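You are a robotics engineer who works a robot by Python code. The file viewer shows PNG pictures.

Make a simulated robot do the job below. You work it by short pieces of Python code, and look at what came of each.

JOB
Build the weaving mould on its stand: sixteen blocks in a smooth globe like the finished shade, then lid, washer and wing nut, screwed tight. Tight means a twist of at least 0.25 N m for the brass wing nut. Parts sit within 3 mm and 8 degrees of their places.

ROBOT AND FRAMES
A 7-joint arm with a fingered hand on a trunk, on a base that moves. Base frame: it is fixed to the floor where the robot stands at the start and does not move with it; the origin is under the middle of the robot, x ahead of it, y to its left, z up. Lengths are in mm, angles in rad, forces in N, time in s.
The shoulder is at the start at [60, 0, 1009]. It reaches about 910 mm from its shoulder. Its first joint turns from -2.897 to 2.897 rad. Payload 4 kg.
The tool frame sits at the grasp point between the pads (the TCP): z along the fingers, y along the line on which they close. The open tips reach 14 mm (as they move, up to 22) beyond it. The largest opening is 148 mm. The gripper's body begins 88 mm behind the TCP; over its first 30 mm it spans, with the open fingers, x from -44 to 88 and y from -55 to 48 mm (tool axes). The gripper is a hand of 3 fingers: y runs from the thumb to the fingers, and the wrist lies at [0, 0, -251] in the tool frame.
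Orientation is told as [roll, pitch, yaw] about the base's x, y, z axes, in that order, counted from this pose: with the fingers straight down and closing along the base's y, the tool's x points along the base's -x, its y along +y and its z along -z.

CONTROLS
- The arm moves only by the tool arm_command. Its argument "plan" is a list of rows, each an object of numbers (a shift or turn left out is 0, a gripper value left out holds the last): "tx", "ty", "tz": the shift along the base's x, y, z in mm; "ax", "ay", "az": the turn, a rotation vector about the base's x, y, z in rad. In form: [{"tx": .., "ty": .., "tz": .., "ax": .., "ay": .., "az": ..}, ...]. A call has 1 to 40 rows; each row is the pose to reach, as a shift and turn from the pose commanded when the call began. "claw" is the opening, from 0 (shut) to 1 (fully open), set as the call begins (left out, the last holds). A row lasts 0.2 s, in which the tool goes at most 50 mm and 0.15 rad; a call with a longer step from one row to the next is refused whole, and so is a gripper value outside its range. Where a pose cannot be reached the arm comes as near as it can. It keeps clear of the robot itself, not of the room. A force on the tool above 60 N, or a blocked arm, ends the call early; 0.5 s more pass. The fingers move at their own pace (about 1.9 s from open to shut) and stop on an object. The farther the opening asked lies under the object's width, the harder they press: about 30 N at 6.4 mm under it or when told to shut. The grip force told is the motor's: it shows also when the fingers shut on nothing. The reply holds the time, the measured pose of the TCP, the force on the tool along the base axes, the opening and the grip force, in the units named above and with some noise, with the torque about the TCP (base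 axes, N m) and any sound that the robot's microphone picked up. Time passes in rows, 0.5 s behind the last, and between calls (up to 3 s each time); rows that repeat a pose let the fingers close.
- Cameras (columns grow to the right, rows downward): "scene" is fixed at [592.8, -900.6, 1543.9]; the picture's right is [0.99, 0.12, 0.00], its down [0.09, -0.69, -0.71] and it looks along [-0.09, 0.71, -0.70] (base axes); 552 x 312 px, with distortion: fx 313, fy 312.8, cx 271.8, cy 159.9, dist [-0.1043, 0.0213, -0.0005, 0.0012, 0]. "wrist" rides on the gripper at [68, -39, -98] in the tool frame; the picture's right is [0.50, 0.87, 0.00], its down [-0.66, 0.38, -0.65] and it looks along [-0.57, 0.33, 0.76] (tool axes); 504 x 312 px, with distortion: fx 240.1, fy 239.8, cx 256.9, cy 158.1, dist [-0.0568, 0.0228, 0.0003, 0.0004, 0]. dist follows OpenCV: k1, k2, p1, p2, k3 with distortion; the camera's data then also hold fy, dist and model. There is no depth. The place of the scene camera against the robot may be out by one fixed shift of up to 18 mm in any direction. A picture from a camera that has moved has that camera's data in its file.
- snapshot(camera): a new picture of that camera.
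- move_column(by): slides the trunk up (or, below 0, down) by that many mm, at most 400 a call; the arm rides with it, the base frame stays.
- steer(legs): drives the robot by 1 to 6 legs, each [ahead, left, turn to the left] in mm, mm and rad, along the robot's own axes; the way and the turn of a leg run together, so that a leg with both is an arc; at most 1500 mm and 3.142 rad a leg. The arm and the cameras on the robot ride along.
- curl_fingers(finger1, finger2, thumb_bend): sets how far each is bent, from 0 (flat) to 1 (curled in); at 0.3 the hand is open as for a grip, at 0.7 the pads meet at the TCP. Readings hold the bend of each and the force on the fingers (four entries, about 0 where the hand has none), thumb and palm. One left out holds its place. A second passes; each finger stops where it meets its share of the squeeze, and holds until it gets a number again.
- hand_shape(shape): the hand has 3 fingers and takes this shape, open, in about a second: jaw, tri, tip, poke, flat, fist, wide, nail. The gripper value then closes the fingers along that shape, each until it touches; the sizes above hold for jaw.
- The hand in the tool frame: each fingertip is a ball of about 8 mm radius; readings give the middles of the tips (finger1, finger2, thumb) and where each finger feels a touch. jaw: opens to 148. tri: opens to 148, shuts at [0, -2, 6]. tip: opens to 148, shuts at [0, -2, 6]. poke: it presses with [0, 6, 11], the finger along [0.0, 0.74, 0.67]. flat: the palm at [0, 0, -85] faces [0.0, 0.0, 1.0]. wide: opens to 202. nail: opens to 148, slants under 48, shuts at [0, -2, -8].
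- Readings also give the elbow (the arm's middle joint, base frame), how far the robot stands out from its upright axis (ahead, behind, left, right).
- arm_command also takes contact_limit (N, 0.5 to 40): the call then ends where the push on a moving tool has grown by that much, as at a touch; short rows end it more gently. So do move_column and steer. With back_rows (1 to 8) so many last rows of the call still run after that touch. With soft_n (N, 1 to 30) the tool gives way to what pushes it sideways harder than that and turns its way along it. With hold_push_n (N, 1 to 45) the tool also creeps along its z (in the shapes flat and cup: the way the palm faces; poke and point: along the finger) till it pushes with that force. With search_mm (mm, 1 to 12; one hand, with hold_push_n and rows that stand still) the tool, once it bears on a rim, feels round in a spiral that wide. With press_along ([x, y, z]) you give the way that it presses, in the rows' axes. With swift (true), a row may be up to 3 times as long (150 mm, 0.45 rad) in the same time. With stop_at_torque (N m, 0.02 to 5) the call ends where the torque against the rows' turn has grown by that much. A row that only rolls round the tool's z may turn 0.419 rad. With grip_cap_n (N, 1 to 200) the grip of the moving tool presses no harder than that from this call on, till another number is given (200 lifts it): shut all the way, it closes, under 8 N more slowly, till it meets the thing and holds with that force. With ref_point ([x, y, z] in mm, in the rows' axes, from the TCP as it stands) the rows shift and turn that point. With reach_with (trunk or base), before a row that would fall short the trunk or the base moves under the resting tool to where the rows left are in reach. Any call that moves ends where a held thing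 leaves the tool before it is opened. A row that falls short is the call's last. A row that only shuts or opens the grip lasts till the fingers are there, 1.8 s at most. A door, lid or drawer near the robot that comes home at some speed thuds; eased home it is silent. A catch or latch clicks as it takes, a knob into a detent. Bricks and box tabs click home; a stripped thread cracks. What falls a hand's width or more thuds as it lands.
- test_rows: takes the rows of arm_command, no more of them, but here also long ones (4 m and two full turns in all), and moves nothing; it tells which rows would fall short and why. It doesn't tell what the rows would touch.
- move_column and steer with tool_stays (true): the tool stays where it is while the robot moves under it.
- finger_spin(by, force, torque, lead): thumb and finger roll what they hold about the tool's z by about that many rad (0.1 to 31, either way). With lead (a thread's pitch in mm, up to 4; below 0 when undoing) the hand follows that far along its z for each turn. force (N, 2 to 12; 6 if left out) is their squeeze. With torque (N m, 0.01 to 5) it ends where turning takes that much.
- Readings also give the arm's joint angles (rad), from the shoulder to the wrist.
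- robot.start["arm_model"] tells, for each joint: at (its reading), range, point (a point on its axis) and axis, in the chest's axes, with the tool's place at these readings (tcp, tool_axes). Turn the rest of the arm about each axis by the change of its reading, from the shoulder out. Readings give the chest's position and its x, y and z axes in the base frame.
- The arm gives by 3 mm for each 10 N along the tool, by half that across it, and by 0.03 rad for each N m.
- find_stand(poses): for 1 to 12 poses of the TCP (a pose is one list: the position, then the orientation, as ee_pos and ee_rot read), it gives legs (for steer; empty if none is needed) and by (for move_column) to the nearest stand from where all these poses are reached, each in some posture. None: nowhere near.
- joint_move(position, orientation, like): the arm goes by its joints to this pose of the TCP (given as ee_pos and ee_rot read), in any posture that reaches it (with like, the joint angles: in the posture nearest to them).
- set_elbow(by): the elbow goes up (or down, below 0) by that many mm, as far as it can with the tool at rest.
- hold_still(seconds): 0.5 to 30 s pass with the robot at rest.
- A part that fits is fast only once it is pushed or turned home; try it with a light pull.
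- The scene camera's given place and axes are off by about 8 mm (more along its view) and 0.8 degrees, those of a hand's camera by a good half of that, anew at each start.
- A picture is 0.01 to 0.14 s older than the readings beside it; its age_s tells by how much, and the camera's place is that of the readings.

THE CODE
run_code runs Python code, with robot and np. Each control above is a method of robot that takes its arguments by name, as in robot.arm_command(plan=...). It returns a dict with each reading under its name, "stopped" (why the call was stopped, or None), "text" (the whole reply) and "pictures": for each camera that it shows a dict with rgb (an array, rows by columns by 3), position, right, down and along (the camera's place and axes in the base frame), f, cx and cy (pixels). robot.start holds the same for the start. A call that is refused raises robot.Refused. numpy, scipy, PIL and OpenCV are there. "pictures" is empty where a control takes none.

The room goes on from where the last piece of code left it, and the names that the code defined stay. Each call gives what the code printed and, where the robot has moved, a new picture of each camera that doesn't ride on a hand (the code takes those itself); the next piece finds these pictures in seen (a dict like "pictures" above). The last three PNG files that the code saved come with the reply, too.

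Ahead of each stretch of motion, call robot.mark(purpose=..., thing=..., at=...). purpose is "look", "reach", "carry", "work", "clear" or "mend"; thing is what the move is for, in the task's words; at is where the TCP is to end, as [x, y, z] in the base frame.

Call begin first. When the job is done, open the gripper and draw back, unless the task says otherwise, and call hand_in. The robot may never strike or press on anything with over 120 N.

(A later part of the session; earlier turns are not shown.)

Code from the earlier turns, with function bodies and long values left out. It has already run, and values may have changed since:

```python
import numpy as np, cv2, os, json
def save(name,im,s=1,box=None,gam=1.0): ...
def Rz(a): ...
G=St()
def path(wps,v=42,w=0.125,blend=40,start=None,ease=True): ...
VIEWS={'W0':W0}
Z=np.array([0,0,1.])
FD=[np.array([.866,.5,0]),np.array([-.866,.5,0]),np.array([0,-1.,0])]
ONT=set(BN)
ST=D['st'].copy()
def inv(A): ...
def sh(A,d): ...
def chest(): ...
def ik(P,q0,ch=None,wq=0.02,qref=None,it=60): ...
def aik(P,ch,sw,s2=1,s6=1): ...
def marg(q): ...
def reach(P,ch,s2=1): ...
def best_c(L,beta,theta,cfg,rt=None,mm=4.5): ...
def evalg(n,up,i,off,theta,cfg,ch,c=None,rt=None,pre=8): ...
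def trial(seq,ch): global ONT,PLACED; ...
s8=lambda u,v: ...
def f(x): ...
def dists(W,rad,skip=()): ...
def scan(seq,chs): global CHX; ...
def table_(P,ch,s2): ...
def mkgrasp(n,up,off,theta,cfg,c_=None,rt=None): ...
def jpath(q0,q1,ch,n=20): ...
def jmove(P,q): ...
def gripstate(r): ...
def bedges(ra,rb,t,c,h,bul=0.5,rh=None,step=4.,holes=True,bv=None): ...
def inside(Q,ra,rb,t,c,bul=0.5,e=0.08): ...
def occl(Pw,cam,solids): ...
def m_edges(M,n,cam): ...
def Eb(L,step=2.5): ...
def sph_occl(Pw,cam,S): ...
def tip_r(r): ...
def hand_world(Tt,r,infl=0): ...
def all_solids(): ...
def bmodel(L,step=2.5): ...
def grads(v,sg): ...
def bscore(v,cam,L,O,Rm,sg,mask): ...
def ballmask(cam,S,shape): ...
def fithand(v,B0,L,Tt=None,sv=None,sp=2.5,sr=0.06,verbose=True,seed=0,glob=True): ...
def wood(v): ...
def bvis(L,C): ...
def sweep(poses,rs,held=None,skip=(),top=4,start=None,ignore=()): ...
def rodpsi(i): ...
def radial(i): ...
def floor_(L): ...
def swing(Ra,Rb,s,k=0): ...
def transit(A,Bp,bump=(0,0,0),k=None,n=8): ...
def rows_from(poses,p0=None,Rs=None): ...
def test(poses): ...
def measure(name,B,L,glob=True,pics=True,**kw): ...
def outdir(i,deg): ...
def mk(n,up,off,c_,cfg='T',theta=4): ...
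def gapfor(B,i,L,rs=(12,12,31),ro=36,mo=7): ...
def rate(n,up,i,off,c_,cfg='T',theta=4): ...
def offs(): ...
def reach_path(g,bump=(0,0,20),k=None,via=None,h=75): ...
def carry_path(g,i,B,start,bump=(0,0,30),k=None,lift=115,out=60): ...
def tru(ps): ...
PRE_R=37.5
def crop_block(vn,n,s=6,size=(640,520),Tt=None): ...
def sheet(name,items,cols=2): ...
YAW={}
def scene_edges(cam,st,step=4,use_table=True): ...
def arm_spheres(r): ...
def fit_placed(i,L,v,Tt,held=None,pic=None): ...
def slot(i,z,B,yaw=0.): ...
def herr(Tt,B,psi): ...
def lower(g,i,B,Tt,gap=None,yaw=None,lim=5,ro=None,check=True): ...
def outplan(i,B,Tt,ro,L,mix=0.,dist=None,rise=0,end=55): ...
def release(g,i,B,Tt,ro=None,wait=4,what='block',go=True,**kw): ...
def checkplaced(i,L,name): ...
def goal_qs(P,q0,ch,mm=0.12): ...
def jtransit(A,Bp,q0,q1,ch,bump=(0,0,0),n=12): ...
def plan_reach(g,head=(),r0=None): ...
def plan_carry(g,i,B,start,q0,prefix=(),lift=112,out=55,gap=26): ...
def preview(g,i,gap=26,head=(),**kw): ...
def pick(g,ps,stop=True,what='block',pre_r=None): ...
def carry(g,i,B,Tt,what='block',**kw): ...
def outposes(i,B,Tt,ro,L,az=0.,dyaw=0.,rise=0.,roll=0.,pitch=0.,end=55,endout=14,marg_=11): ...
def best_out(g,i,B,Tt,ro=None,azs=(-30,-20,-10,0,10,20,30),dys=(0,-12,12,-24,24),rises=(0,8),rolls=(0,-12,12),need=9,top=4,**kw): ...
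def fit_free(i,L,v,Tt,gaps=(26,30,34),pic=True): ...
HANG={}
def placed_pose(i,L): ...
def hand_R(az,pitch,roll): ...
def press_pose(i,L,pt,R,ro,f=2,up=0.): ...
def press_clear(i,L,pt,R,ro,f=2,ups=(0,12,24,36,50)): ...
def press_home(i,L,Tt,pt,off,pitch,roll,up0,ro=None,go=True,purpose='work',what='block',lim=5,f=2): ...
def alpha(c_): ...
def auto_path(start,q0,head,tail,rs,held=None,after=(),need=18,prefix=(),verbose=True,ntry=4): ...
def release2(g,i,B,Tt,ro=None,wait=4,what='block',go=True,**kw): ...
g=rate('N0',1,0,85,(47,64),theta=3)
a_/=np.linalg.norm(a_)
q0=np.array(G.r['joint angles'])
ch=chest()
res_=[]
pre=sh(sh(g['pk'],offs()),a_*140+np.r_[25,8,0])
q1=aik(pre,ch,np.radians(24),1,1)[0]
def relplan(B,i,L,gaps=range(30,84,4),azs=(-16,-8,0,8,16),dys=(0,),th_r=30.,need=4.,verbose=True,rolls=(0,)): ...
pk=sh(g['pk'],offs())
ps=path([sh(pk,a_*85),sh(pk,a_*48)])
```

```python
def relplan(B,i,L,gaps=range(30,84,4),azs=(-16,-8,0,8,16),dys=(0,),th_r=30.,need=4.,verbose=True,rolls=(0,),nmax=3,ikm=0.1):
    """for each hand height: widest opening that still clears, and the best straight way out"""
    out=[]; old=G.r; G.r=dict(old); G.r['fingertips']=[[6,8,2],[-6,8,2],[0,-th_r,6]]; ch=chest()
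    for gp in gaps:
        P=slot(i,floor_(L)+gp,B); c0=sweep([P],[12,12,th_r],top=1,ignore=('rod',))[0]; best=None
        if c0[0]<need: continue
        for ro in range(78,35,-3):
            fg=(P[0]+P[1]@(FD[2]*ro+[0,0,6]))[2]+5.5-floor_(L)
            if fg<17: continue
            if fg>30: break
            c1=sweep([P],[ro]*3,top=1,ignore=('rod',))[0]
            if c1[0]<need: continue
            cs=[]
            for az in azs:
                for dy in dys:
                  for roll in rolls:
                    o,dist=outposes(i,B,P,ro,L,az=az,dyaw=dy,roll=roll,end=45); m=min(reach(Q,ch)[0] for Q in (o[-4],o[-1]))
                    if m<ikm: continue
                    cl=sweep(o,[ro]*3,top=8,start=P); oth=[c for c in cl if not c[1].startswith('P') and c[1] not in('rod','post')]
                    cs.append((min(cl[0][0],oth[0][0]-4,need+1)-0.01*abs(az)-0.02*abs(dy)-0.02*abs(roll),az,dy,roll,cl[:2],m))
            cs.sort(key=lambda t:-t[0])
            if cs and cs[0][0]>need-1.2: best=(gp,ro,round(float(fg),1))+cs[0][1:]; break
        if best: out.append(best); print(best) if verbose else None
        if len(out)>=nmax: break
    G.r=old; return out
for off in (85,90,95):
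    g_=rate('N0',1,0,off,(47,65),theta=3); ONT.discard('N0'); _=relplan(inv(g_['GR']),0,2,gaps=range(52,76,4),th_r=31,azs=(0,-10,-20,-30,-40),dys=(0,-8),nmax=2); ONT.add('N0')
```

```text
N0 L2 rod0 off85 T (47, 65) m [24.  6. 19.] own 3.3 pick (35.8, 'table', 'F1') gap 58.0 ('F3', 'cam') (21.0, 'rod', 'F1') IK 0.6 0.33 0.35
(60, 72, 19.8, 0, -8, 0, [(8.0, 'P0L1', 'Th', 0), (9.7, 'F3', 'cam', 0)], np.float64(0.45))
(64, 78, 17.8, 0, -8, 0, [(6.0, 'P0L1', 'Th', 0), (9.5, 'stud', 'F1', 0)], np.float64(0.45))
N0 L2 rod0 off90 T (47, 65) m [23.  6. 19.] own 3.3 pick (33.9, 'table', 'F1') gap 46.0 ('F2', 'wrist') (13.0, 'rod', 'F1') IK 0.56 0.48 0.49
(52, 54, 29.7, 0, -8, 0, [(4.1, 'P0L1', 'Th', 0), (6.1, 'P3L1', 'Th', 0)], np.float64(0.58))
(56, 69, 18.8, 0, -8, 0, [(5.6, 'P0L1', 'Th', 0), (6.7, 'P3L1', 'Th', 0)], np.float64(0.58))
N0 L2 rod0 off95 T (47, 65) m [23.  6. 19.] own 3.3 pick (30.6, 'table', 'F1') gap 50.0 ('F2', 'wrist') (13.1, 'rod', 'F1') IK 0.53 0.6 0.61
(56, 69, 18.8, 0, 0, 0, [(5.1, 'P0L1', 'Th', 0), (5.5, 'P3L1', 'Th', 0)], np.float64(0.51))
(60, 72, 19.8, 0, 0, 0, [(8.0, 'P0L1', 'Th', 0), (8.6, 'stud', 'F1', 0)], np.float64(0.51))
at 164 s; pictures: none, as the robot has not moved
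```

```python
def plan_carry(g,i,B,start,q0,prefix=(),lift=112,out=55,gap=26):
    up=sh(start,Z*g.get('lift',lift)); hov=sh(slot(i,ST[4]+12,B),offs()); pre=sh(hov,Rz(np.radians(g.get('outa',0)))@radial(i)*out*g.get('outk',1)+Z*24); L=g['L']
    return auto_path(start,q0,[up],[pre,hov],[12,12,31],(B,L),after=[sh(slot(i,floor_(L)+gap,B),offs())],prefix=prefix)
g=rate('N0',1,0,88,(48,65),theta=3); a_=g['e']+Z; a_/=np.linalg.norm(a_); g['a']=a_; g['outa']=-38; g['outk']=0.8
pk=sh(g['pk'],offs()); ps=path([sh(pk,a_*85),sh(pk,a_*48)]); t=test(ps+[pk]); print(len(ps),sweep(tru(ps),[50]*3,top=2),t)
ONT.discard('N0'); pc,q2=plan_carry(g,0,inv(g['GR']),pk,ik(pk,np.array(G.r['joint angles']))[0],prefix=ps+[pk],gap=58); ONT.add('N0')
if pc is not None and 'every row' in t: B,Tt=pick(g,ps,stop=True,what='second-layer block')
```

```text
N0 L2 rod0 off88 T (48, 65) m [24.  5. 18.] own 3.3 pick (34.6, 'table', 'F1') gap 44.0 ('P0L1', 'Th') (13.2, 'rod', 'F1') IK 0.58 0.42 0.44
4 [(16.8, 'N0', 'F1', 3), (71.6, 'table', 'F1', 3)] every row is in reach
  21 mix [0. 0. 0.] [ 0.8  1.5  0.7  0.3  0.7  1.9 -1.8] (19.7, 'F0', 'held', 0) every row is in reach
pre {'n': 450, 'nst': 26, 'med': 0.29, 'd': array([ 0.18,  0.76, -0.95]), 'mrad': array([ 1.5,  0.3, -0.7]), 'yaw': -0.04, 'sd': array([0.09, 0.05, 0.07, 0.15])} cmd-true [-0.1  0.3  0.1]
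time_s=169.4; stopped=None; ee_pos=[406.7, -539.8, 829.3]; ee_rot=[-0.05, -0.754, -0.289]; wrist_force=[-0.3, -0.4, -0.2]; moment=[0.06, 0.0, 0.0]; width=32.2; grip_force=14.4; fingertips=[[9.7, 9.1, 3.2], [-9.9, 9.9, 2.3], [-0.1, -28.6, 6.1]]; finger forces=[9.6, 9.7, 0.1, 0.0, 19.3, 0.1]; joint angles=[1.965, 0.836, 0.918, 1.988, 0.0, 0.112, -2.655]
[[10.0, 3.8, 5.1], [-10.2, 4.0, 5.2], [0.3, -23.5, 6.7]]
hand {'sc': [473, 473, 473], 'd': array([ 0.6, -0.9,  2. ]), 'rot': array([ 0.8, -0.2, -0.7])} {'n': [140, 118], 'med': [0.15, 0.12], 'soff': array([ 0.06, -0.07]), 'd': array([ 0., -0.,  0.]), 'sdhole': array([0.09, 0.08, 0.05]), 'sdrot': array([0.07, 0.06, 0.21]), 'tilt': 3.4, 'tp': array([-0.3, -0.3,  1.1])}
locate {'n': 130, 'nst': 0, 'med': 0.29, 'd': array([ 0.33, -0.03, -0.35]), 'mrad': array([-1.1, -0.6, -0.4]), 'yaw': 0.0, 'sd': array([0.15, 0.2 , 0.19, 0.17])} cmd-true [-0.3  0.5 -0. ]
vs table [-0.02  0.44  1.37] [ 0.39 -0.09 -0.91]
at 169 s; pictures: scene, a.png, b.png
```

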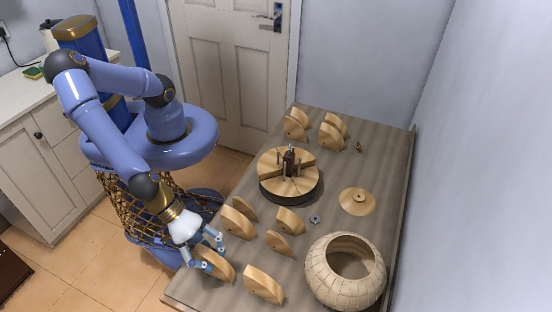

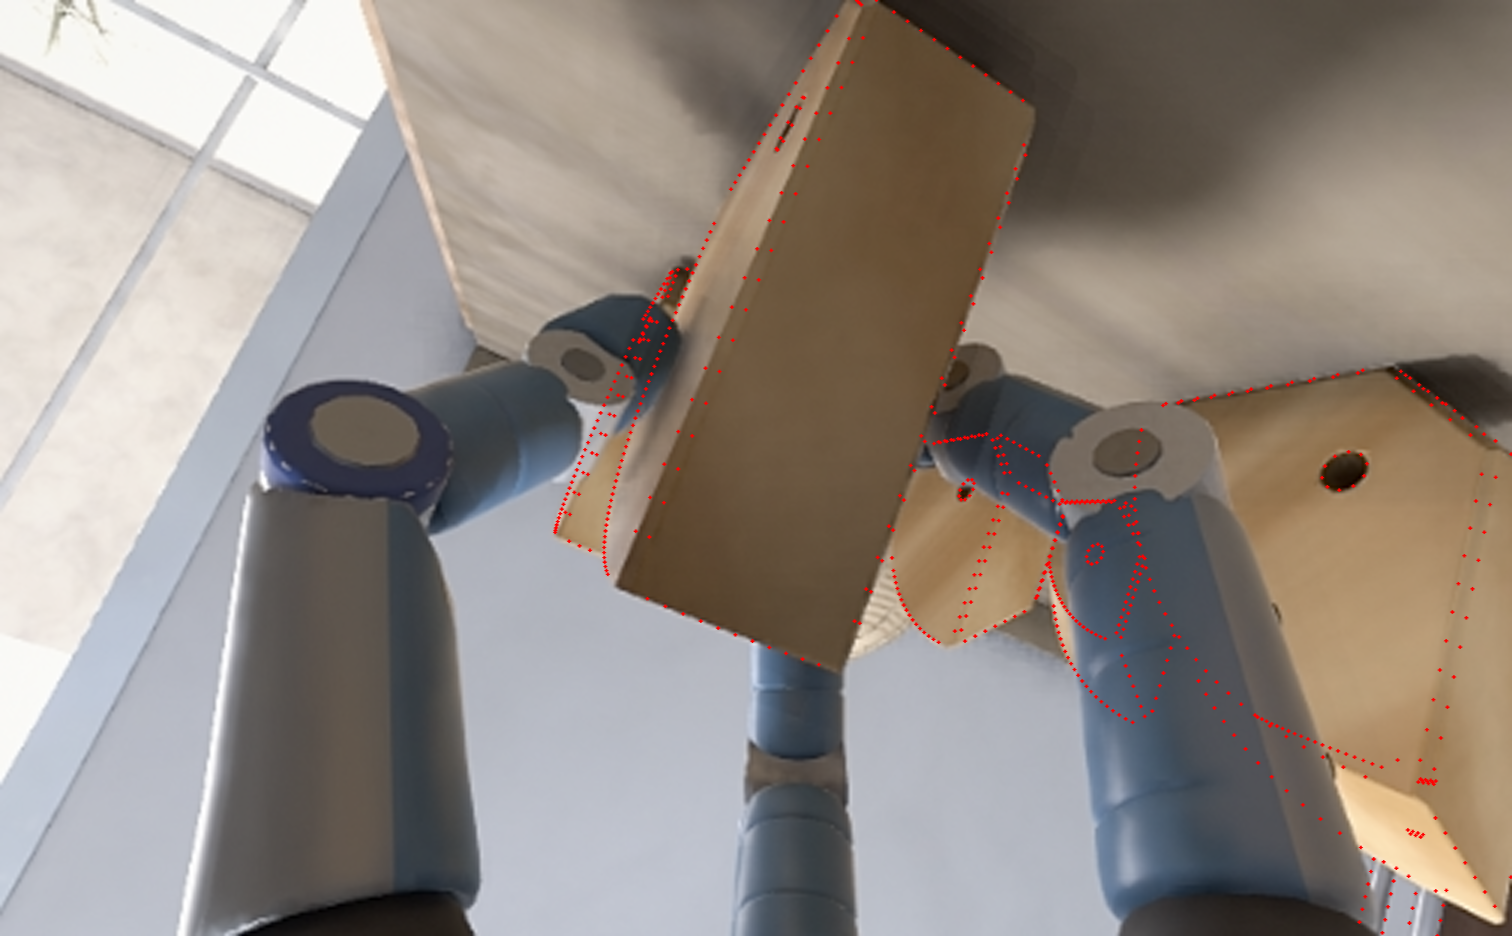

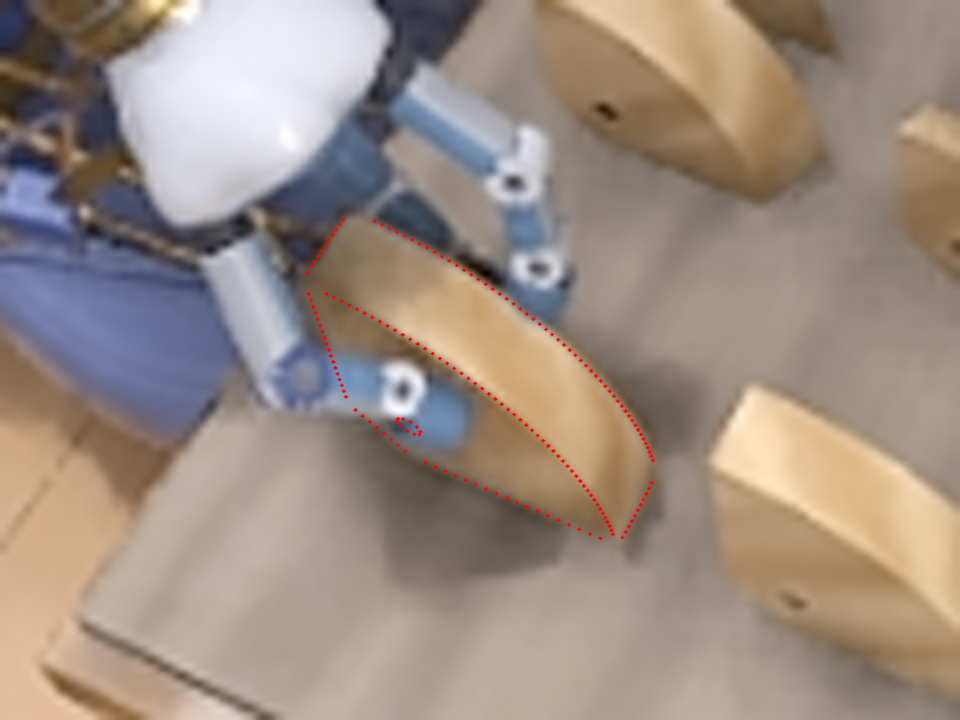

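```python
g['outk']=0.7; g['outa']=-42
B,Tt=carry(g,0,B,Tt,what='second-layer block',gap=58)
```

```text
21 mix [0. 0. 0.] [ 0.9  1.5  0.9  0.5  0.5  1.9 -1.8] (22.1, 'F0', 'held', 0) every row is in reach
[(11.3, 'post', 'held', 19), (11.5, 'stud', 'held', 19), (19.0, 'rod', 'held', 19)]
time_s=174.1; stopped=None; ee_pos=[636.2, -244.0, 934.5]; ee_rot=[1.512, 0.011, -0.232]; wrist_force=[-0.3, 0.1, -0.7]; moment=[-0.05, -0.01, -0.01]; width=34.0; grip_force=20.1; fingertips=[[11.4, 9.0, 2.9], [-10.5, 9.1, 2.4], [-0.1, -28.6, 6.1]]; finger forces=[12.5, 12.6, 0.0, 0.1, 26.1, 0.0]; joint angles=[1.117, 1.433, 1.049, 0.934, 0.365, 1.609, -1.883]
hand {'sc': [500, 500, 500], 'd': array([ 0.3, -0.2, -0.3]), 'rot': array([-0.5, -1.7,  0. ])} {'n': [141, 61], 'med': [0.13, 0.1], 'soff': array([0.1 , 0.08]), 'd': array([-0.,  0.,  0.]), 'sdhole': array([0.07, 0.07, 0.05]), 'sdrot': array([0.07, 0.06, 0.17]), 'tilt': 1.8, 'tp': array([-0.7, -0.1,  1.3])}
locate {'n': 87, 'nst': 7, 'med': 0.18, 'd': array([ 0.88, -0.3 , -0.22]), 'mrad': array([ 0.8, -0.3, -0.1]), 'yaw': 0.02, 'sd': array([0.37, 0.73, 0.4 , 0.17])} cmd-true [ 0.8 -0.6 -0.7]
hole (array([ -0.77,  -0.67, 908.53]), array([-0.41, -1.69,  0.03]))
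placed rod1 L2: yaw -2.8+-0.5 dz 0.7 dxy [ 0.2 -0. ] n [17, 13] good 24
at 174 s; pictures: scene, a.png, b.png
```

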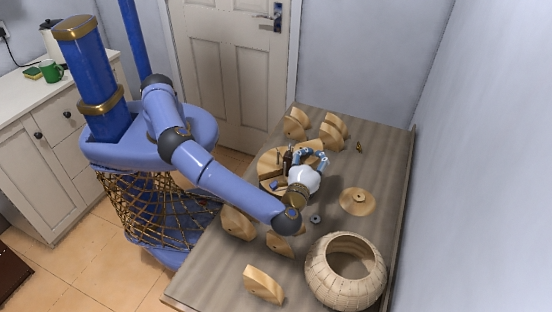

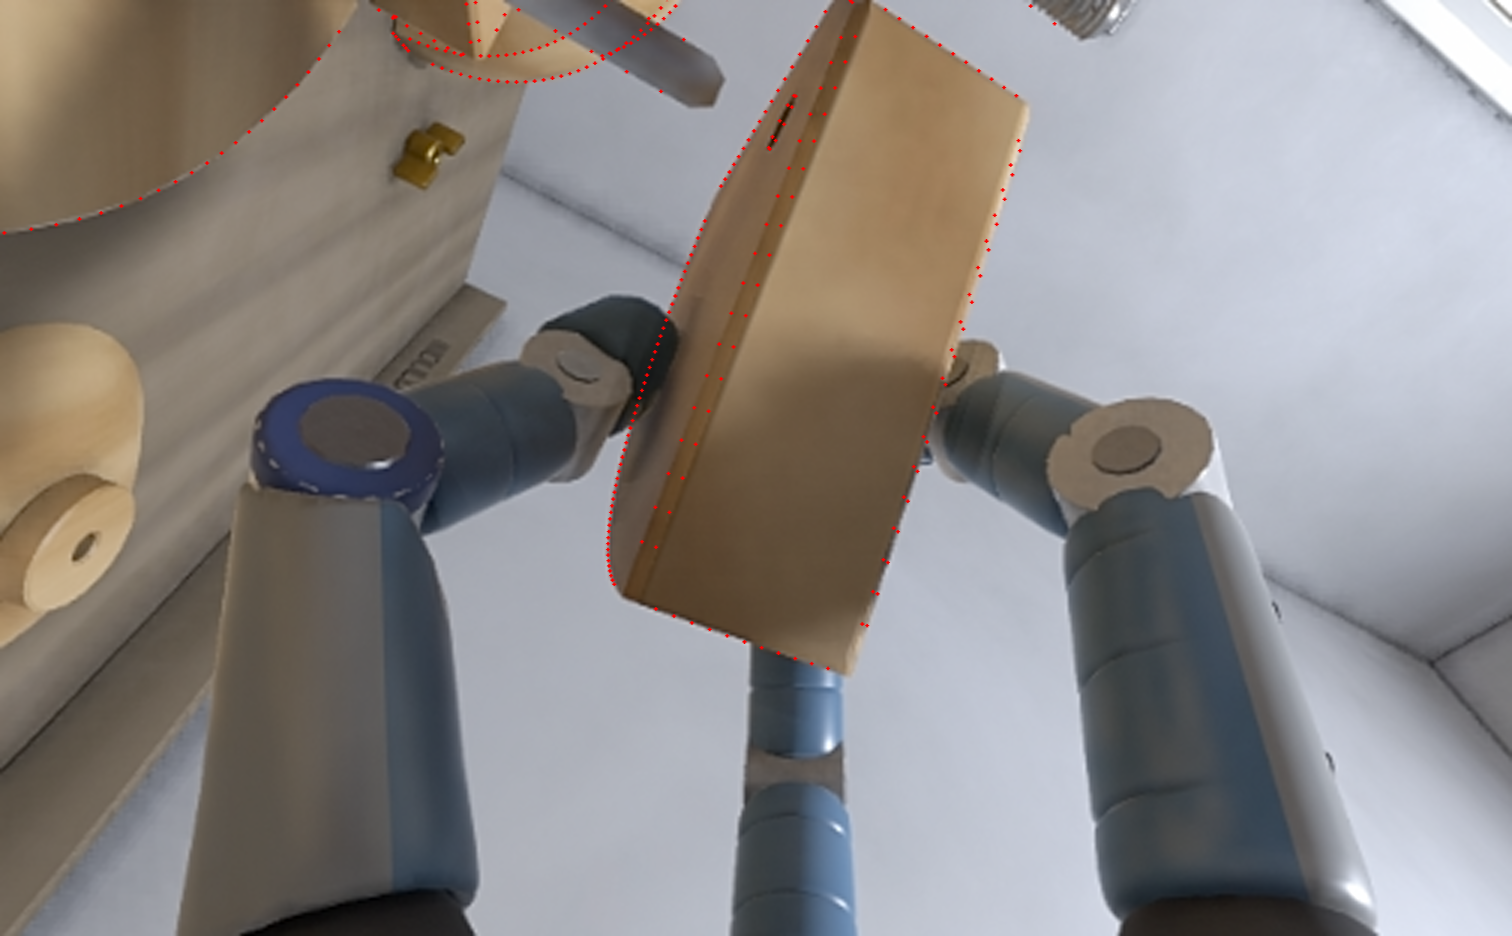

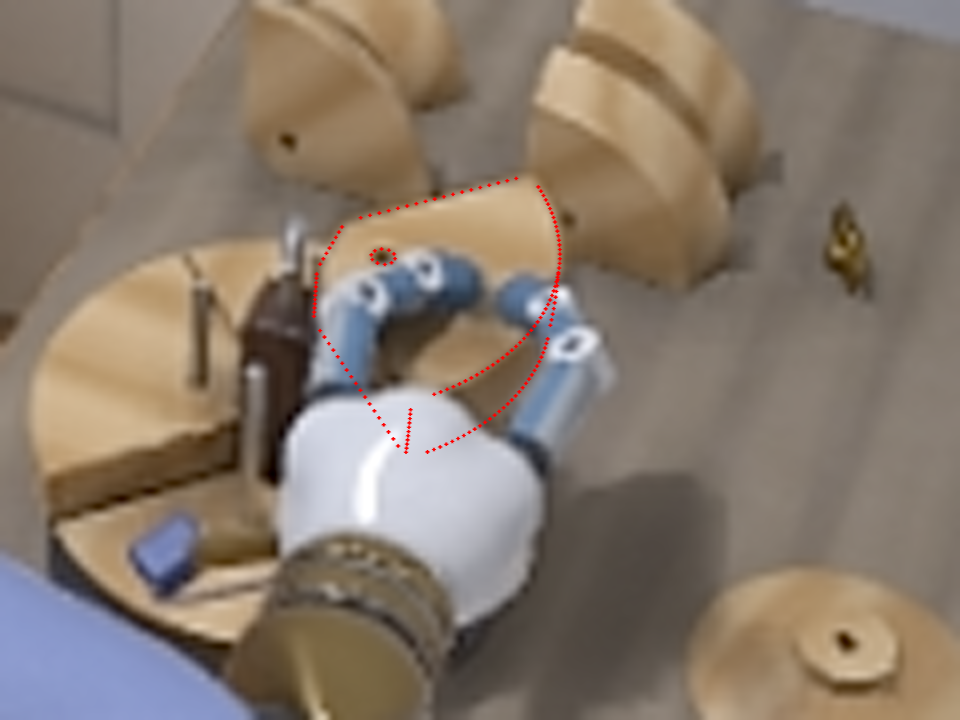

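```python
YAW[(1,2)]=np.radians(0.2)
_fp0=fit_placed
def fit_placed(i,L,v,Tt,held=None,pic=None):
    import io,contextlib
    old=YAW.get((i,L)); bf=io.StringIO()
    with contextlib.redirect_stdout(bf): x=_fp0(i,L,v,Tt,held)
    s=bf.getvalue().strip(); print(s)
    if int(s.split()[-1])<60:
        if old is None: YAW.pop((i,L),None)
        else: YAW[(i,L)]=old
    return x
rp=relplan(B,0,2,gaps=range(54,70,2),th_r=28.6,azs=(0,-8),dys=(0,-8),nmax=5,need=5)
gp,ro,fg,az,dy,roll=rp[1][:6]
B,Tt=lower(g,0,B,Tt,gap=gp,check=True,lim=7)
release2(g,0,B,Tt,ro=ro,az=az,dyaw=dy,end=45,go=False)
```

```text
(58, 66, 22.1, 0, -8, 0, [(5.2, 'P0L1', 'Th', 0), (8.3, 'P3L1', 'Th', 0)], np.float64(0.52))
(60, 72, 18.1, 0, -8, 0, [(6.3, 'P0L1', 'Th', 0), (9.6, 'P3L1', 'Th', 0)], np.float64(0.52))
(62, 75, 17.1, 0, 0, 0, [(5.3, 'P0L1', 'Th', 0), (10.2, 'F3', 'cam', 1)], np.float64(0.13))
(64, 75, 19.1, 0, 0, 0, [(7.3, 'P0L1', 'Th', 0), (10.4, 'stud', 'F1', 0)], np.float64(0.13))
(66, 78, 18.1, 0, 0, 0, [(6.3, 'P0L1', 'Th', 0), (9.2, 'stud', 'F1', 0)], np.float64(0.14))
gap 60 ('F2', 'wrist') yaw 0.0 every row is in reach
time_s=175.9; stopped=None; ee_pos=[638.6, -246.7, 899.3]; ee_rot=[1.536, 0.021, -0.231]; wrist_force=[-1.6, 1.1, -0.6]; moment=[0.01, 0.02, -0.04]; width=34.0; grip_force=20.1; fingertips=[[11.4, 9.0, 2.9], [-10.5, 9.1, 2.4], [-0.1, -28.6, 6.1]]; finger forces=[13.0, 12.8, 0.0, 0.1, 25.8, 0.0]; joint angles=[1.086, 1.515, 1.028, 0.859, 0.354, 1.641, -1.915]
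hand {'sc': None, 'd': array([-0.1, -0. ,  0. ]), 'rot': array([-0.2,  0.4, -0.3])} {'n': [140, 63], 'med': [0.16, 0.08], 'soff': array([0.07, 0.03]), 'd': array([-0.,  0.,  0.]), 'sdhole': array([0.07, 0.08, 0.06]), 'sdrot': array([0.07, 0.06, 0.17]), 'tilt': 2.0, 'tp': array([-0.9,  0.4,  1.5])}
locate {'n': 127, 'nst': 31, 'med': 0.27, 'd': array([-0.29, -0.37, -0.61]), 'mrad': array([-0.9, -0.2,  0.4]), 'yaw': 0.02, 'sd': array([0.1 , 0.28, 0.14, 0.15])} cmd-true [0.5 0.6 0.5]
hole (array([  1.03,  -0.27, 874.76]), array([-0.17,  0.01, -0.26])) gap 58.9
31.0 [(5.1, 'P0L1', 'Th', 0), (8.6, 'P3L1', 'Th', 0), (8.7, 'F3', 'cam', 2)] [(10.7, 'P0L2', 'Th', 0)] every row is in reach
NOT MOVED
at 176 s; pictures: scene, a.png, b.png
```

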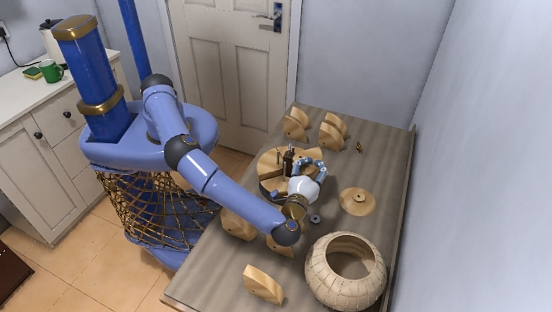

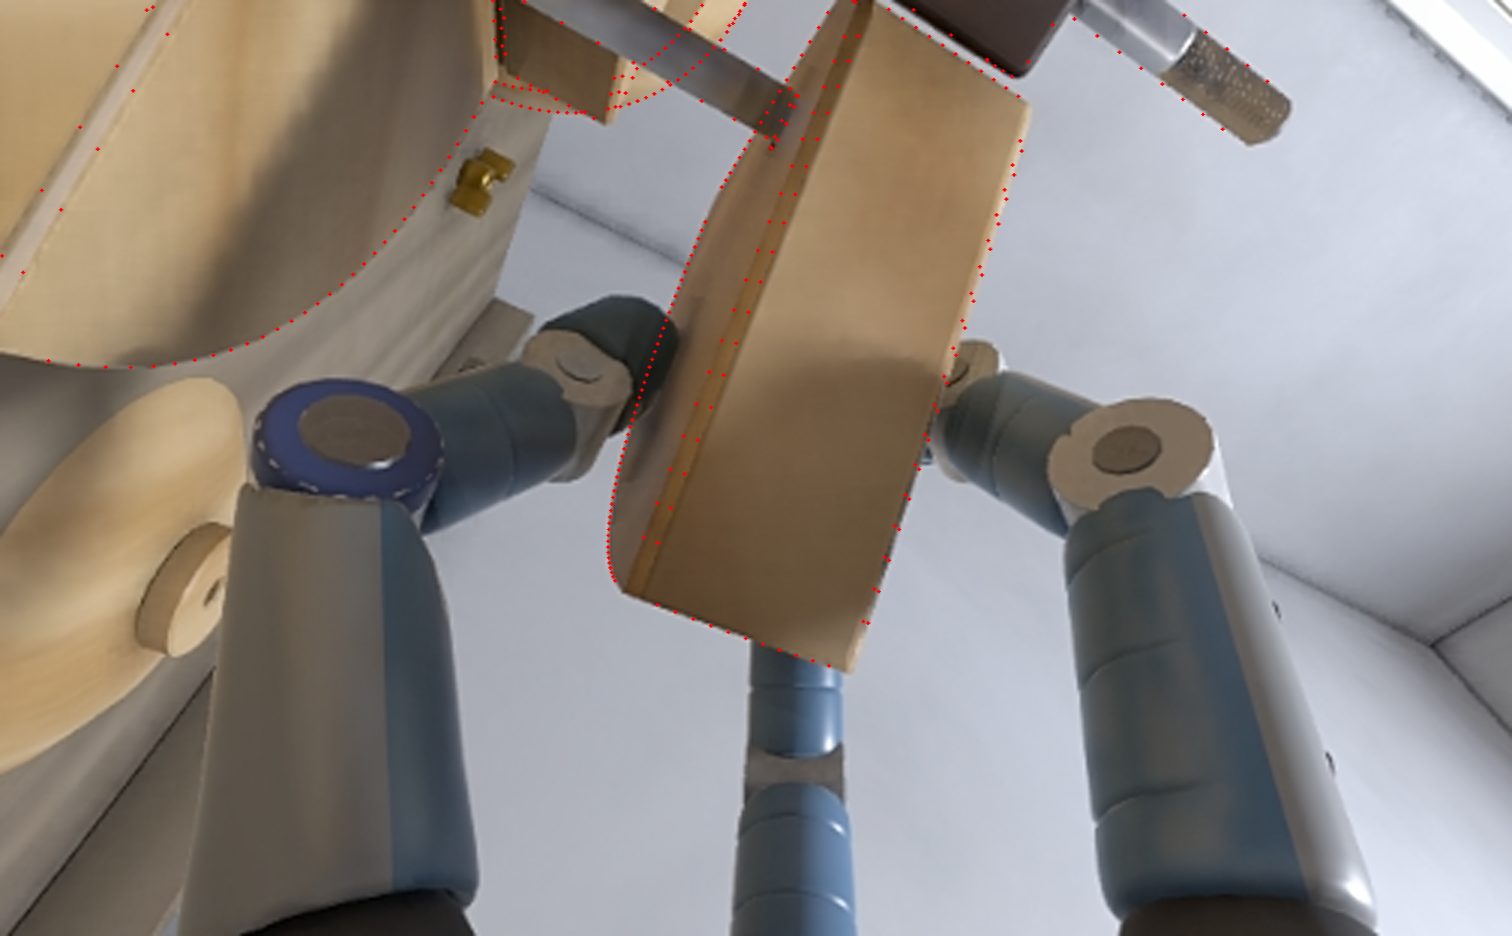

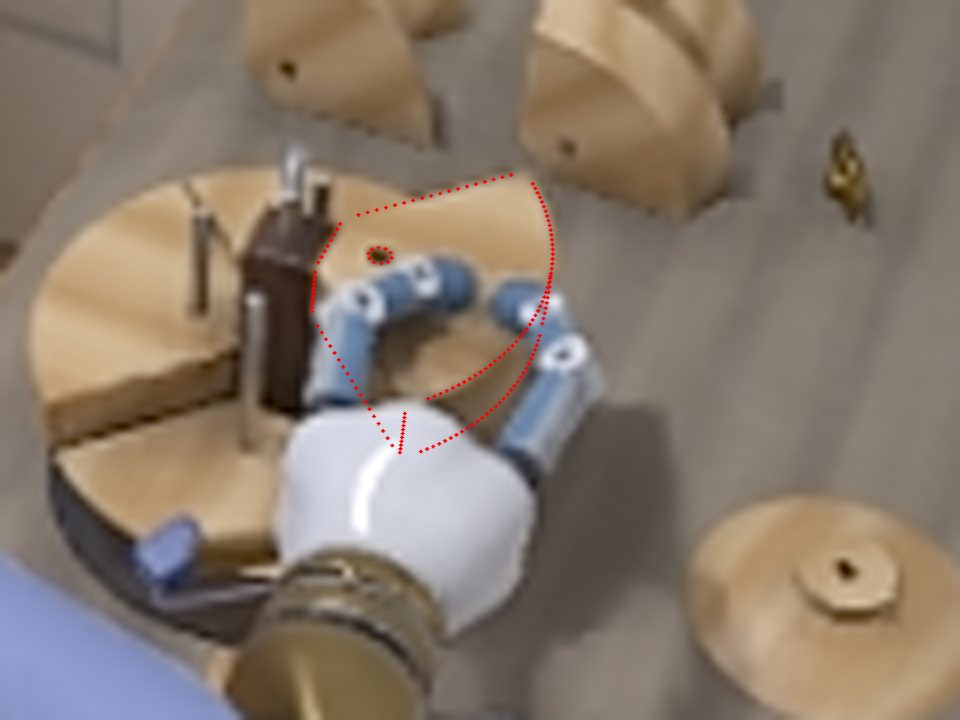

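```python
Tt2=release2(g,0,B,Tt,ro=71,wait=7,az=0,dyaw=-8,end=45,what='second-layer block')
if Tt2 is not None: Tt=Tt2
```

```text
31.0 [(5.8, 'P0L1', 'Th', 0), (8.6, 'P3L1', 'Th', 0), (8.7, 'F3', 'cam', 2)] [(10.7, 'P0L2', 'Th', 0)] every row is in reach
time_s=181.2; stopped=None; ee_pos=[683.6, -259.2, 944.9]; ee_rot=[1.532, 0.027, -0.369]; wrist_force=[0.9, 0.3, 0.5]; moment=[0.02, 0.0, 0.0]; width=127.0; grip_force=0.1; fingertips=[[61.1, 34.5, 6.0], [-61.9, 35.9, 6.1], [-0.2, -72.3, 6.0]]; finger forces=[0.0, 0.1, 0.0, 0.0, 0.0, 0.0]; joint angles=[1.061, 1.454, 1.058, 0.82, 0.421, 1.529, -1.824]
[]
rod0 L2: yaw 2.9 gap 4.0+-1.6 dxy [0. 0.] droop 1.3 side -1.3 n [27, 0] good 20
HANGS
at 181 s; pictures: scene, a.png, b.png
```

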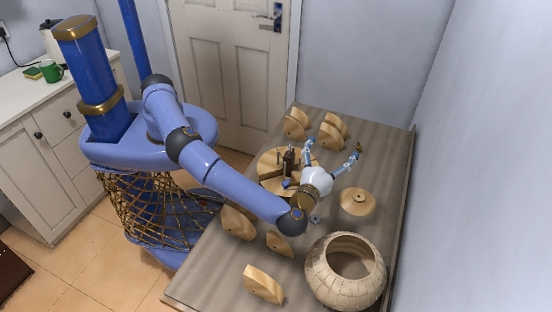

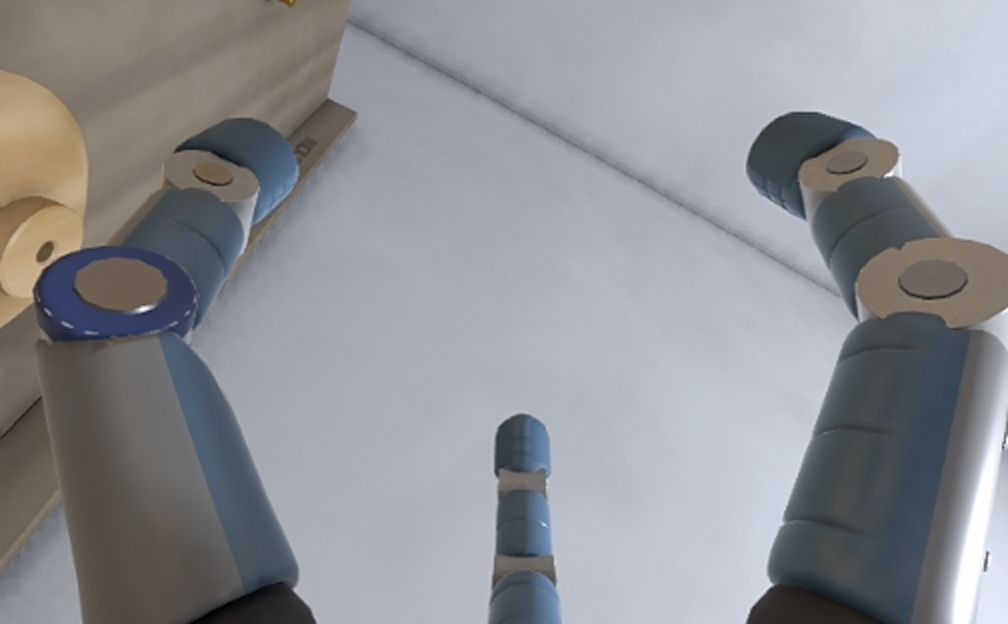

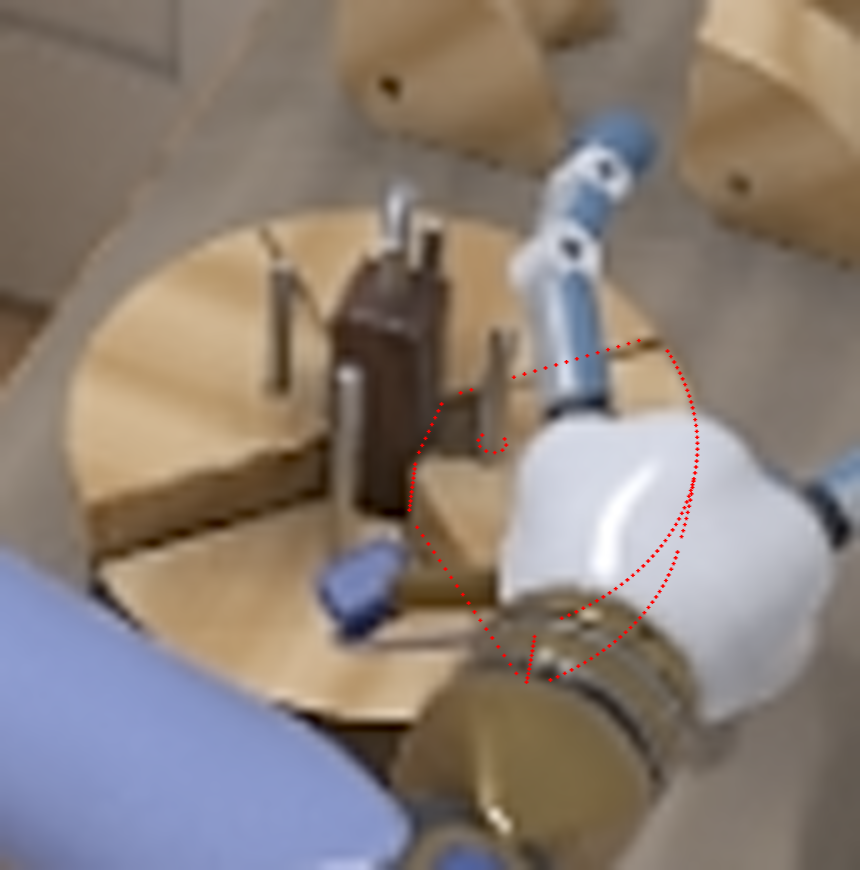

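```python
HANG.pop((0,2),None)
for off in (52,58,64):
    g_=rate('F0',1,3,off,(49,65),theta=3); ONT.discard('F0'); _=relplan(inv(g_['GR']),3,2,gaps=range(40,70,4),th_r=30,azs=(8,0,-8,-16),dys=(0,-10),nmax=2); ONT.add('F0')
```

```text
F0 L2 rod3 off52 T (49, 65) m [28.  9. 18.] own 3.3 pick (42.2, 'shade', 'F2') gap 44.0 ('N3', 'neck') (28.1, 'rod', 'F1') IK 0.82 0.37 0.33
(52, 66, 17.7, 0, -10, 0, [(5.8, 'P3L1', 'Th', 0), (9.1, 'N3', 'palm', 4)], np.float64(0.28))
(56, 69, 18.8, 0, -10, 0, [(7.0, 'P3L1', 'Th', 0), (12.1, 'N3', 'palm', 4)], np.float64(0.28))
F0 L2 rod3 off58 T (49, 65) m [28.  8. 18.] own 3.3 pick (45.2, 'shade', 'F2') gap 42.0 ('N3', 'neck') (26.0, 'rod', 'F1') IK 1.01 0.28 0.24
(44, 54, 21.7, 0, -10, 0, [(4.5, 'P3L1', 'Th', 0), (9.4, 'N3', 'neck', 4)], np.float64(0.2))
(48, 60, 19.7, 0, -10, 0, [(5.0, 'P3L1', 'Th', 0), (12.7, 'N3', 'neck', 4)], np.float64(0.2))
F0 L2 rod3 off64 T (49, 65) m [27.  7. 18.] own 3.3 pick (45.6, 'table', 'F1') gap 34.0 ('P3L1', 'Th') (23.5, 'rod', 'F1') IK 1.08 0.21 0.16
(40, 42, 29.7, 0, -10, 0, [(5.1, 'P3L1', 'Th', 0), (15.1, 'N3', 'neck', 2)], np.float64(0.13))
(44, 51, 24.7, 0, -10, 0, [(5.0, 'P3L1', 'Th', 0), (17.6, 'N3', 'neck', 3)], np.float64(0.12))
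at 181 s; pictures: none, as the robot has not moved
```

```python
g=rate('F0',1,3,58,(49,65),theta=3)
ps=preview(g,3,gap=48,head=[sh((G.p,G.R),[0,-10,30])])
print(sweep(tru(ps)[:6],[71]*3,top=3,start=Tt),sweep(tru(ps),[PRE_R]*3,top=3,start=Tt)); print(np.array([p for p,R in ps]).round(0))
```

```text
F0 L2 rod3 off58 T (49, 65) m [28.  8. 18.] own 3.3 pick (45.2, 'shade', 'F2') gap 42.0 ('N3', 'neck') (26.0, 'rod', 'F1') IK 1.01 0.28 0.24
  17 mix [0. 0. 0.] [ 1.1  0.9  0.4  1.  -0.3  1.1 -2. ] (40.9, 'F0', 'F1', 11) every row is in reach
  21 mix [ 0.  0. 30.] [ 1.8  0.8  0.8  2.2  1.5  1.  -2.8] (32.0, 'F2', 'held', 3) every row is in reach
[(38.2, 'P0L2', 'Th', 0), (49.3, 'F3', 'Th', 5), (62.3, 'shade', 'wrist', 0)] [(10.8, 'F0', 'F1', 16), (49.5, 'P0L2', 'Th', 0), (56.7, 'F3', 'cam', 0)]
[[ 682. -264.  962.]
 [ 677. -279.  969.]
 [ 670. -296.  960.]
 [ 662. -314.  952.]
 [ 654. -334.  944.]
 [ 645. -355.  936.]
 [ 636. -377.  930.]
 [ 625. -399.  925.]
 [ 614. -423.  920.]
 [ 603. -447.  917.]
 [ 590. -472.  915.]
 [ 577. -498.  914.]
 [ 563. -524.  915.]
 [ 549. -550.  917.]
 [ 536. -573.  914.]
 [ 536. -577.  892.]
 [ 538. -578.  878.]]
at 181 s; pictures: scene
```

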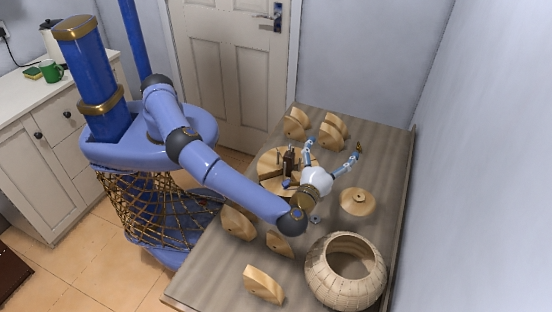

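```python
B,Tt=pick(g,ps,stop=True,what='second-layer block')
v=VIEWS['gF0']
for i_ in (0,2,1): fit_free(i_,2,v,Tt,gaps=(0,5),pic=False)
save('c.png',v['sv']['rgb'],10,(250,135,336,212))
```

```text
pre {'n': 248, 'nst': 0, 'med': 0.17, 'd': array([ 0.2 , -0.24, -0.24]), 'mrad': array([0.4, 2.4, 0.4]), 'yaw': 0.0, 'sd': array([0.1 , 0.05, 0.13, 0.17])} cmd-true [ 0.1  0.4 -0.1]
time_s=188.9; stopped=None; ee_pos=[544.2, -577.6, 830.6]; ee_rot=[-0.05, -0.228, -0.282]; wrist_force=[0.6, -0.3, 0.2]; moment=[0.05, -0.02, 0.0]; width=31.8; grip_force=19.7; fingertips=[[8.4, 9.0, 2.3], [-6.8, 9.6, 1.2], [0.7, -27.8, 6.5]]; finger forces=[13.4, 13.1, 0.0, 0.1, 25.7, 0.0]; joint angles=[1.124, 0.998, 0.483, 1.042, -0.387, 0.965, -1.981]
[[8.1, 3.9, 4.8], [-5.9, 3.4, 5.3], [0.3, -24.0, 6.7]]
hand {'sc': [409, 409, 409], 'd': array([ 1.6, -0.3,  2. ]), 'rot': array([ 0.8, -0.3, -2.2])} {'n': [173, 108], 'med': [0.16, 0.14], 'soff': array([-0.14, -0.01]), 'd': array([ 0., -0.,  0.]), 'sdhole': array([0.1 , 0.08, 0.05]), 'sdrot': array([0.08, 0.06, 0.06]), 'tilt': 2.8, 'tp': array([-0.2, -1. ,  0.6])}
locate {'n': 101, 'nst': 0, 'med': 0.18, 'd': array([-0.12, -0.01, -0.41]), 'mrad': array([-0.3,  2.2,  1.7]), 'yaw': 0.0, 'sd': array([0.23, 0.28, 0.33, 0.17])} cmd-true [-0.5 -1.   0.3]
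vs table [-0.47  2.42  2.56] [ 0.83 -0.26 -2.14]
rod0 L2: yaw -1.1 gap -1.5+-0.8 dxy [ 0.4 -0. ] droop -0.3 side -0.0 n [157, 0] good 116
rod2 L2: yaw -1.8 gap 2.9+-1.0 dxy [0. 0.] droop 1.4 side 0.2 n [99, 0] good 81
rod1 L2: yaw -2.2 gap 1.4+-1.5 dxy [0.1 0. ] droop 0.0 side -0.6 n [50, 0] good 47
at 189 s; pictures: scene, a.png, b.png, c.png
```

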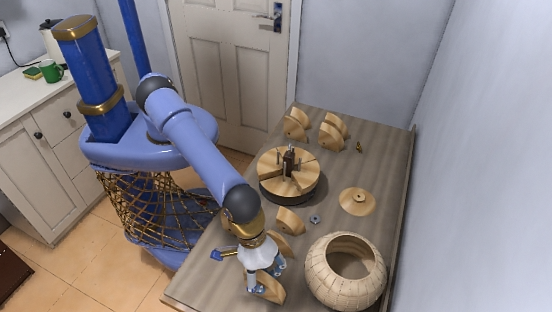

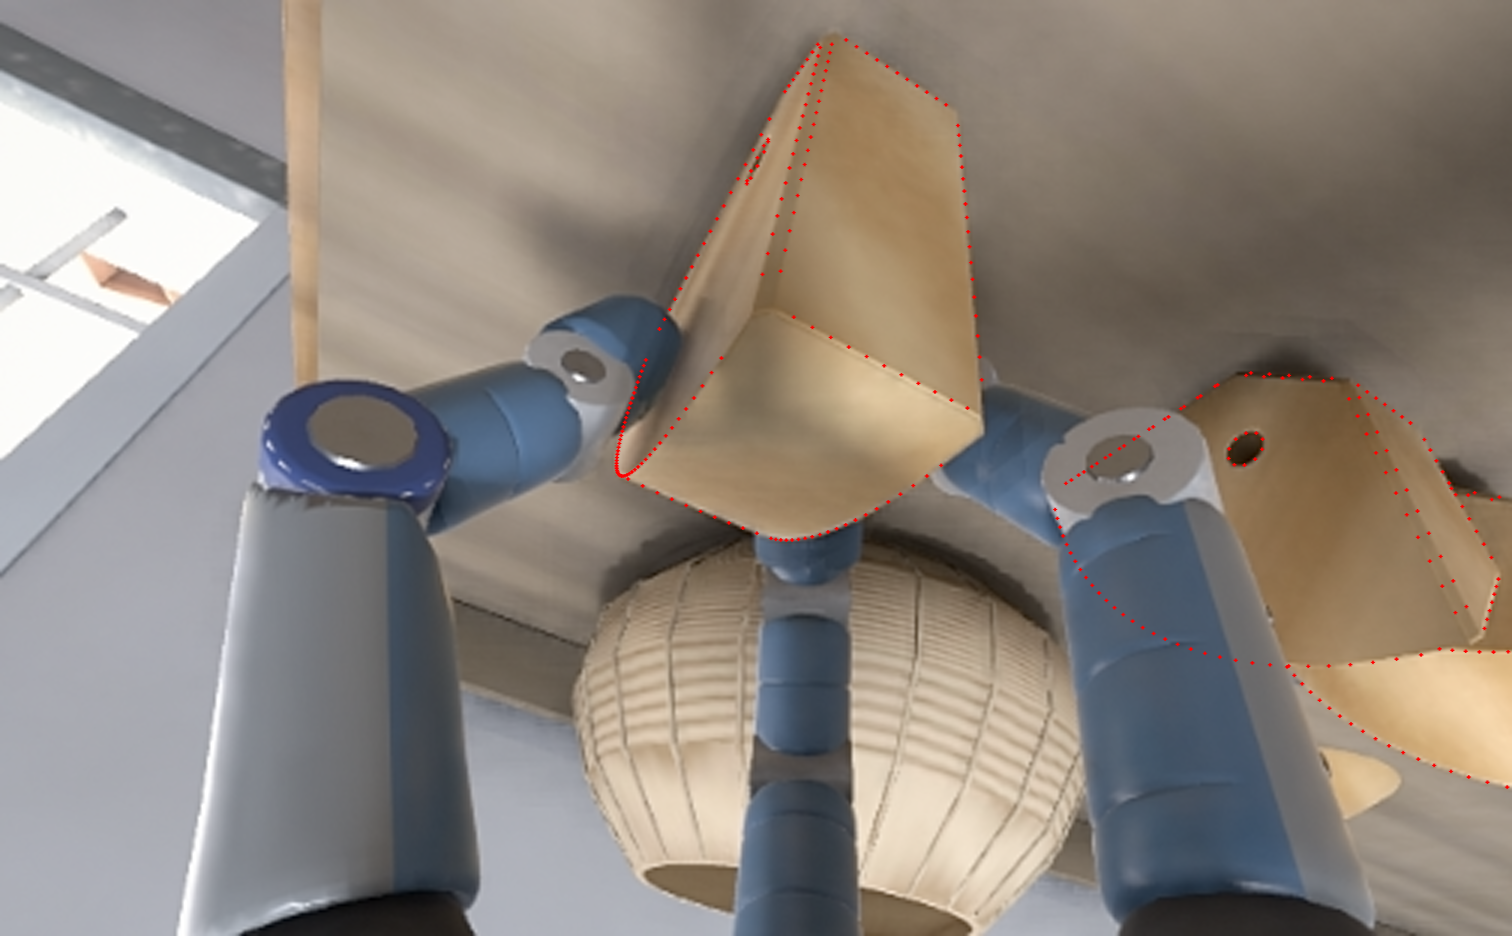

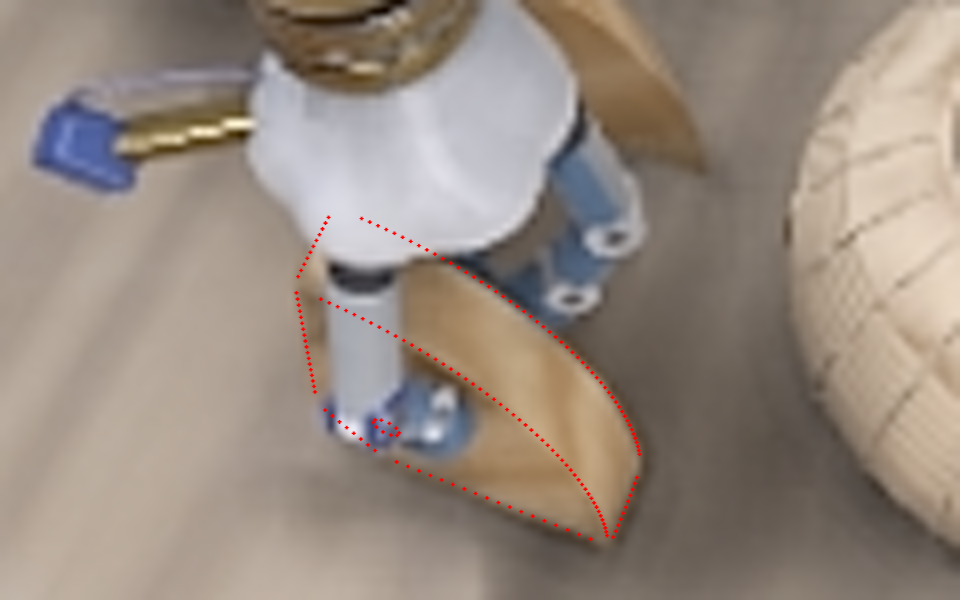

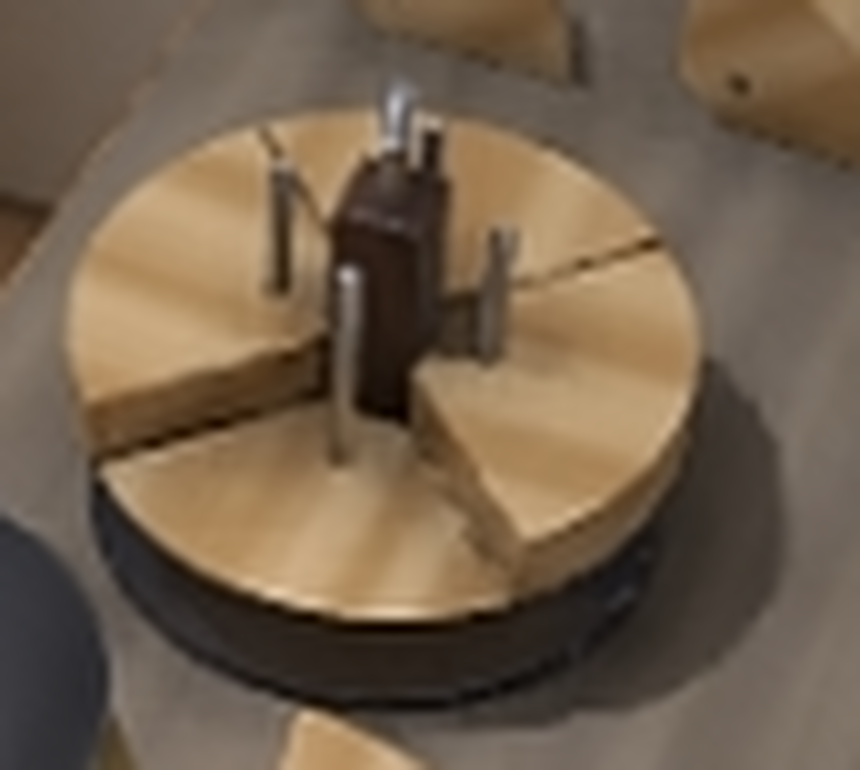

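```python
for i_ in (0,2): fit_placed(i_,2,VIEWS['gF0'],Tt)
B,Tt=carry(g,3,B,Tt,what='second-layer block',gap=48); print({k:round(np.degrees(y),1) for k,y in YAW.items()})
```

```text
placed rod0 L2: yaw -1.1+-0.4 dz -0.8 dxy [ 0.4 -0.3] n [161, 0] good 116
placed rod2 L2: yaw 1.8+-0.6 dz -0.2 dxy [-0.8 -0.3] n [100, 0] good 64
  21 mix [ 0.  0. 30.] [ 1.8  0.8  0.8  2.2  1.4  1.  -2.8] (32.8, 'F2', 'held', 3) every row is in reach
[(11.3, 'post', 'held', 19), (11.5, 'stud', 'held', 19), (17.0, 'rod', 'held', 19)]
time_s=193.6; stopped=None; ee_pos=[527.6, -284.5, 932.7]; ee_rot=[1.526, 0.009, -1.254]; wrist_force=[0.8, 0.5, -1.2]; moment=[-0.06, 0.02, -0.01]; width=32.1; grip_force=20.2; fingertips=[[8.5, 9.1, 2.0], [-8.5, 8.4, 1.9], [-0.4, -28.6, 6.3]]; finger forces=[12.4, 13.0, 0.0, 0.0, 26.6, 0.0]; joint angles=[2.096, 1.475, 1.307, 2.292, 0.956, 0.246, -2.639]
hand {'sc': [424, 424, 423], 'd': array([-0.7,  0.4, -0.5]), 'rot': array([-0.5, -1.1,  2. ])} {'n': [150, 112], 'med': [0.16, 0.1], 'soff': array([-0.04,  0.03]), 'd': array([-0.,  0., -0.]), 'sdhole': array([0.11, 0.08, 0.05]), 'sdrot': array([0.09, 0.07, 0.06]), 'tilt': 1.7, 'tp': array([-0.8,  0.6,  1. ])}
locate {'n': 200, 'nst': 25, 'med': 0.3, 'd': array([-0.08, -0.16, -1.36]), 'mrad': array([-3.3, -0.2, -0.8]), 'yaw': 0.0, 'sd': array([0.38, 0.14, 0.15, 0.16])} cmd-true [ 1.6 -1.   1.9]
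hole (array([  2.14,  -1.74, 906.5 ]), array([ 0.03, -0.99,  1.93]))
placed rod0 L2: yaw -0.0+-0.3 dz -0.7 dxy [ 0.5 -0.2] n [127, 41] good 125
placed rod2 L2: yaw 3.3+-1.6 dz -0.3 dxy [ 0.1 -0.1] n [11, 0] good 4
{(0, 1): np.float64(0.3), (2, 1): np.float64(-0.1), (3, 1): np.float64(0.8), (1, 1): np.float64(0.5), (1, 2): np.float64(0.2), (2, 2): np.float64(1.8), (0, 2): np.float64(-0.0)}
at 194 s; pictures: scene, a.png, b.png
```

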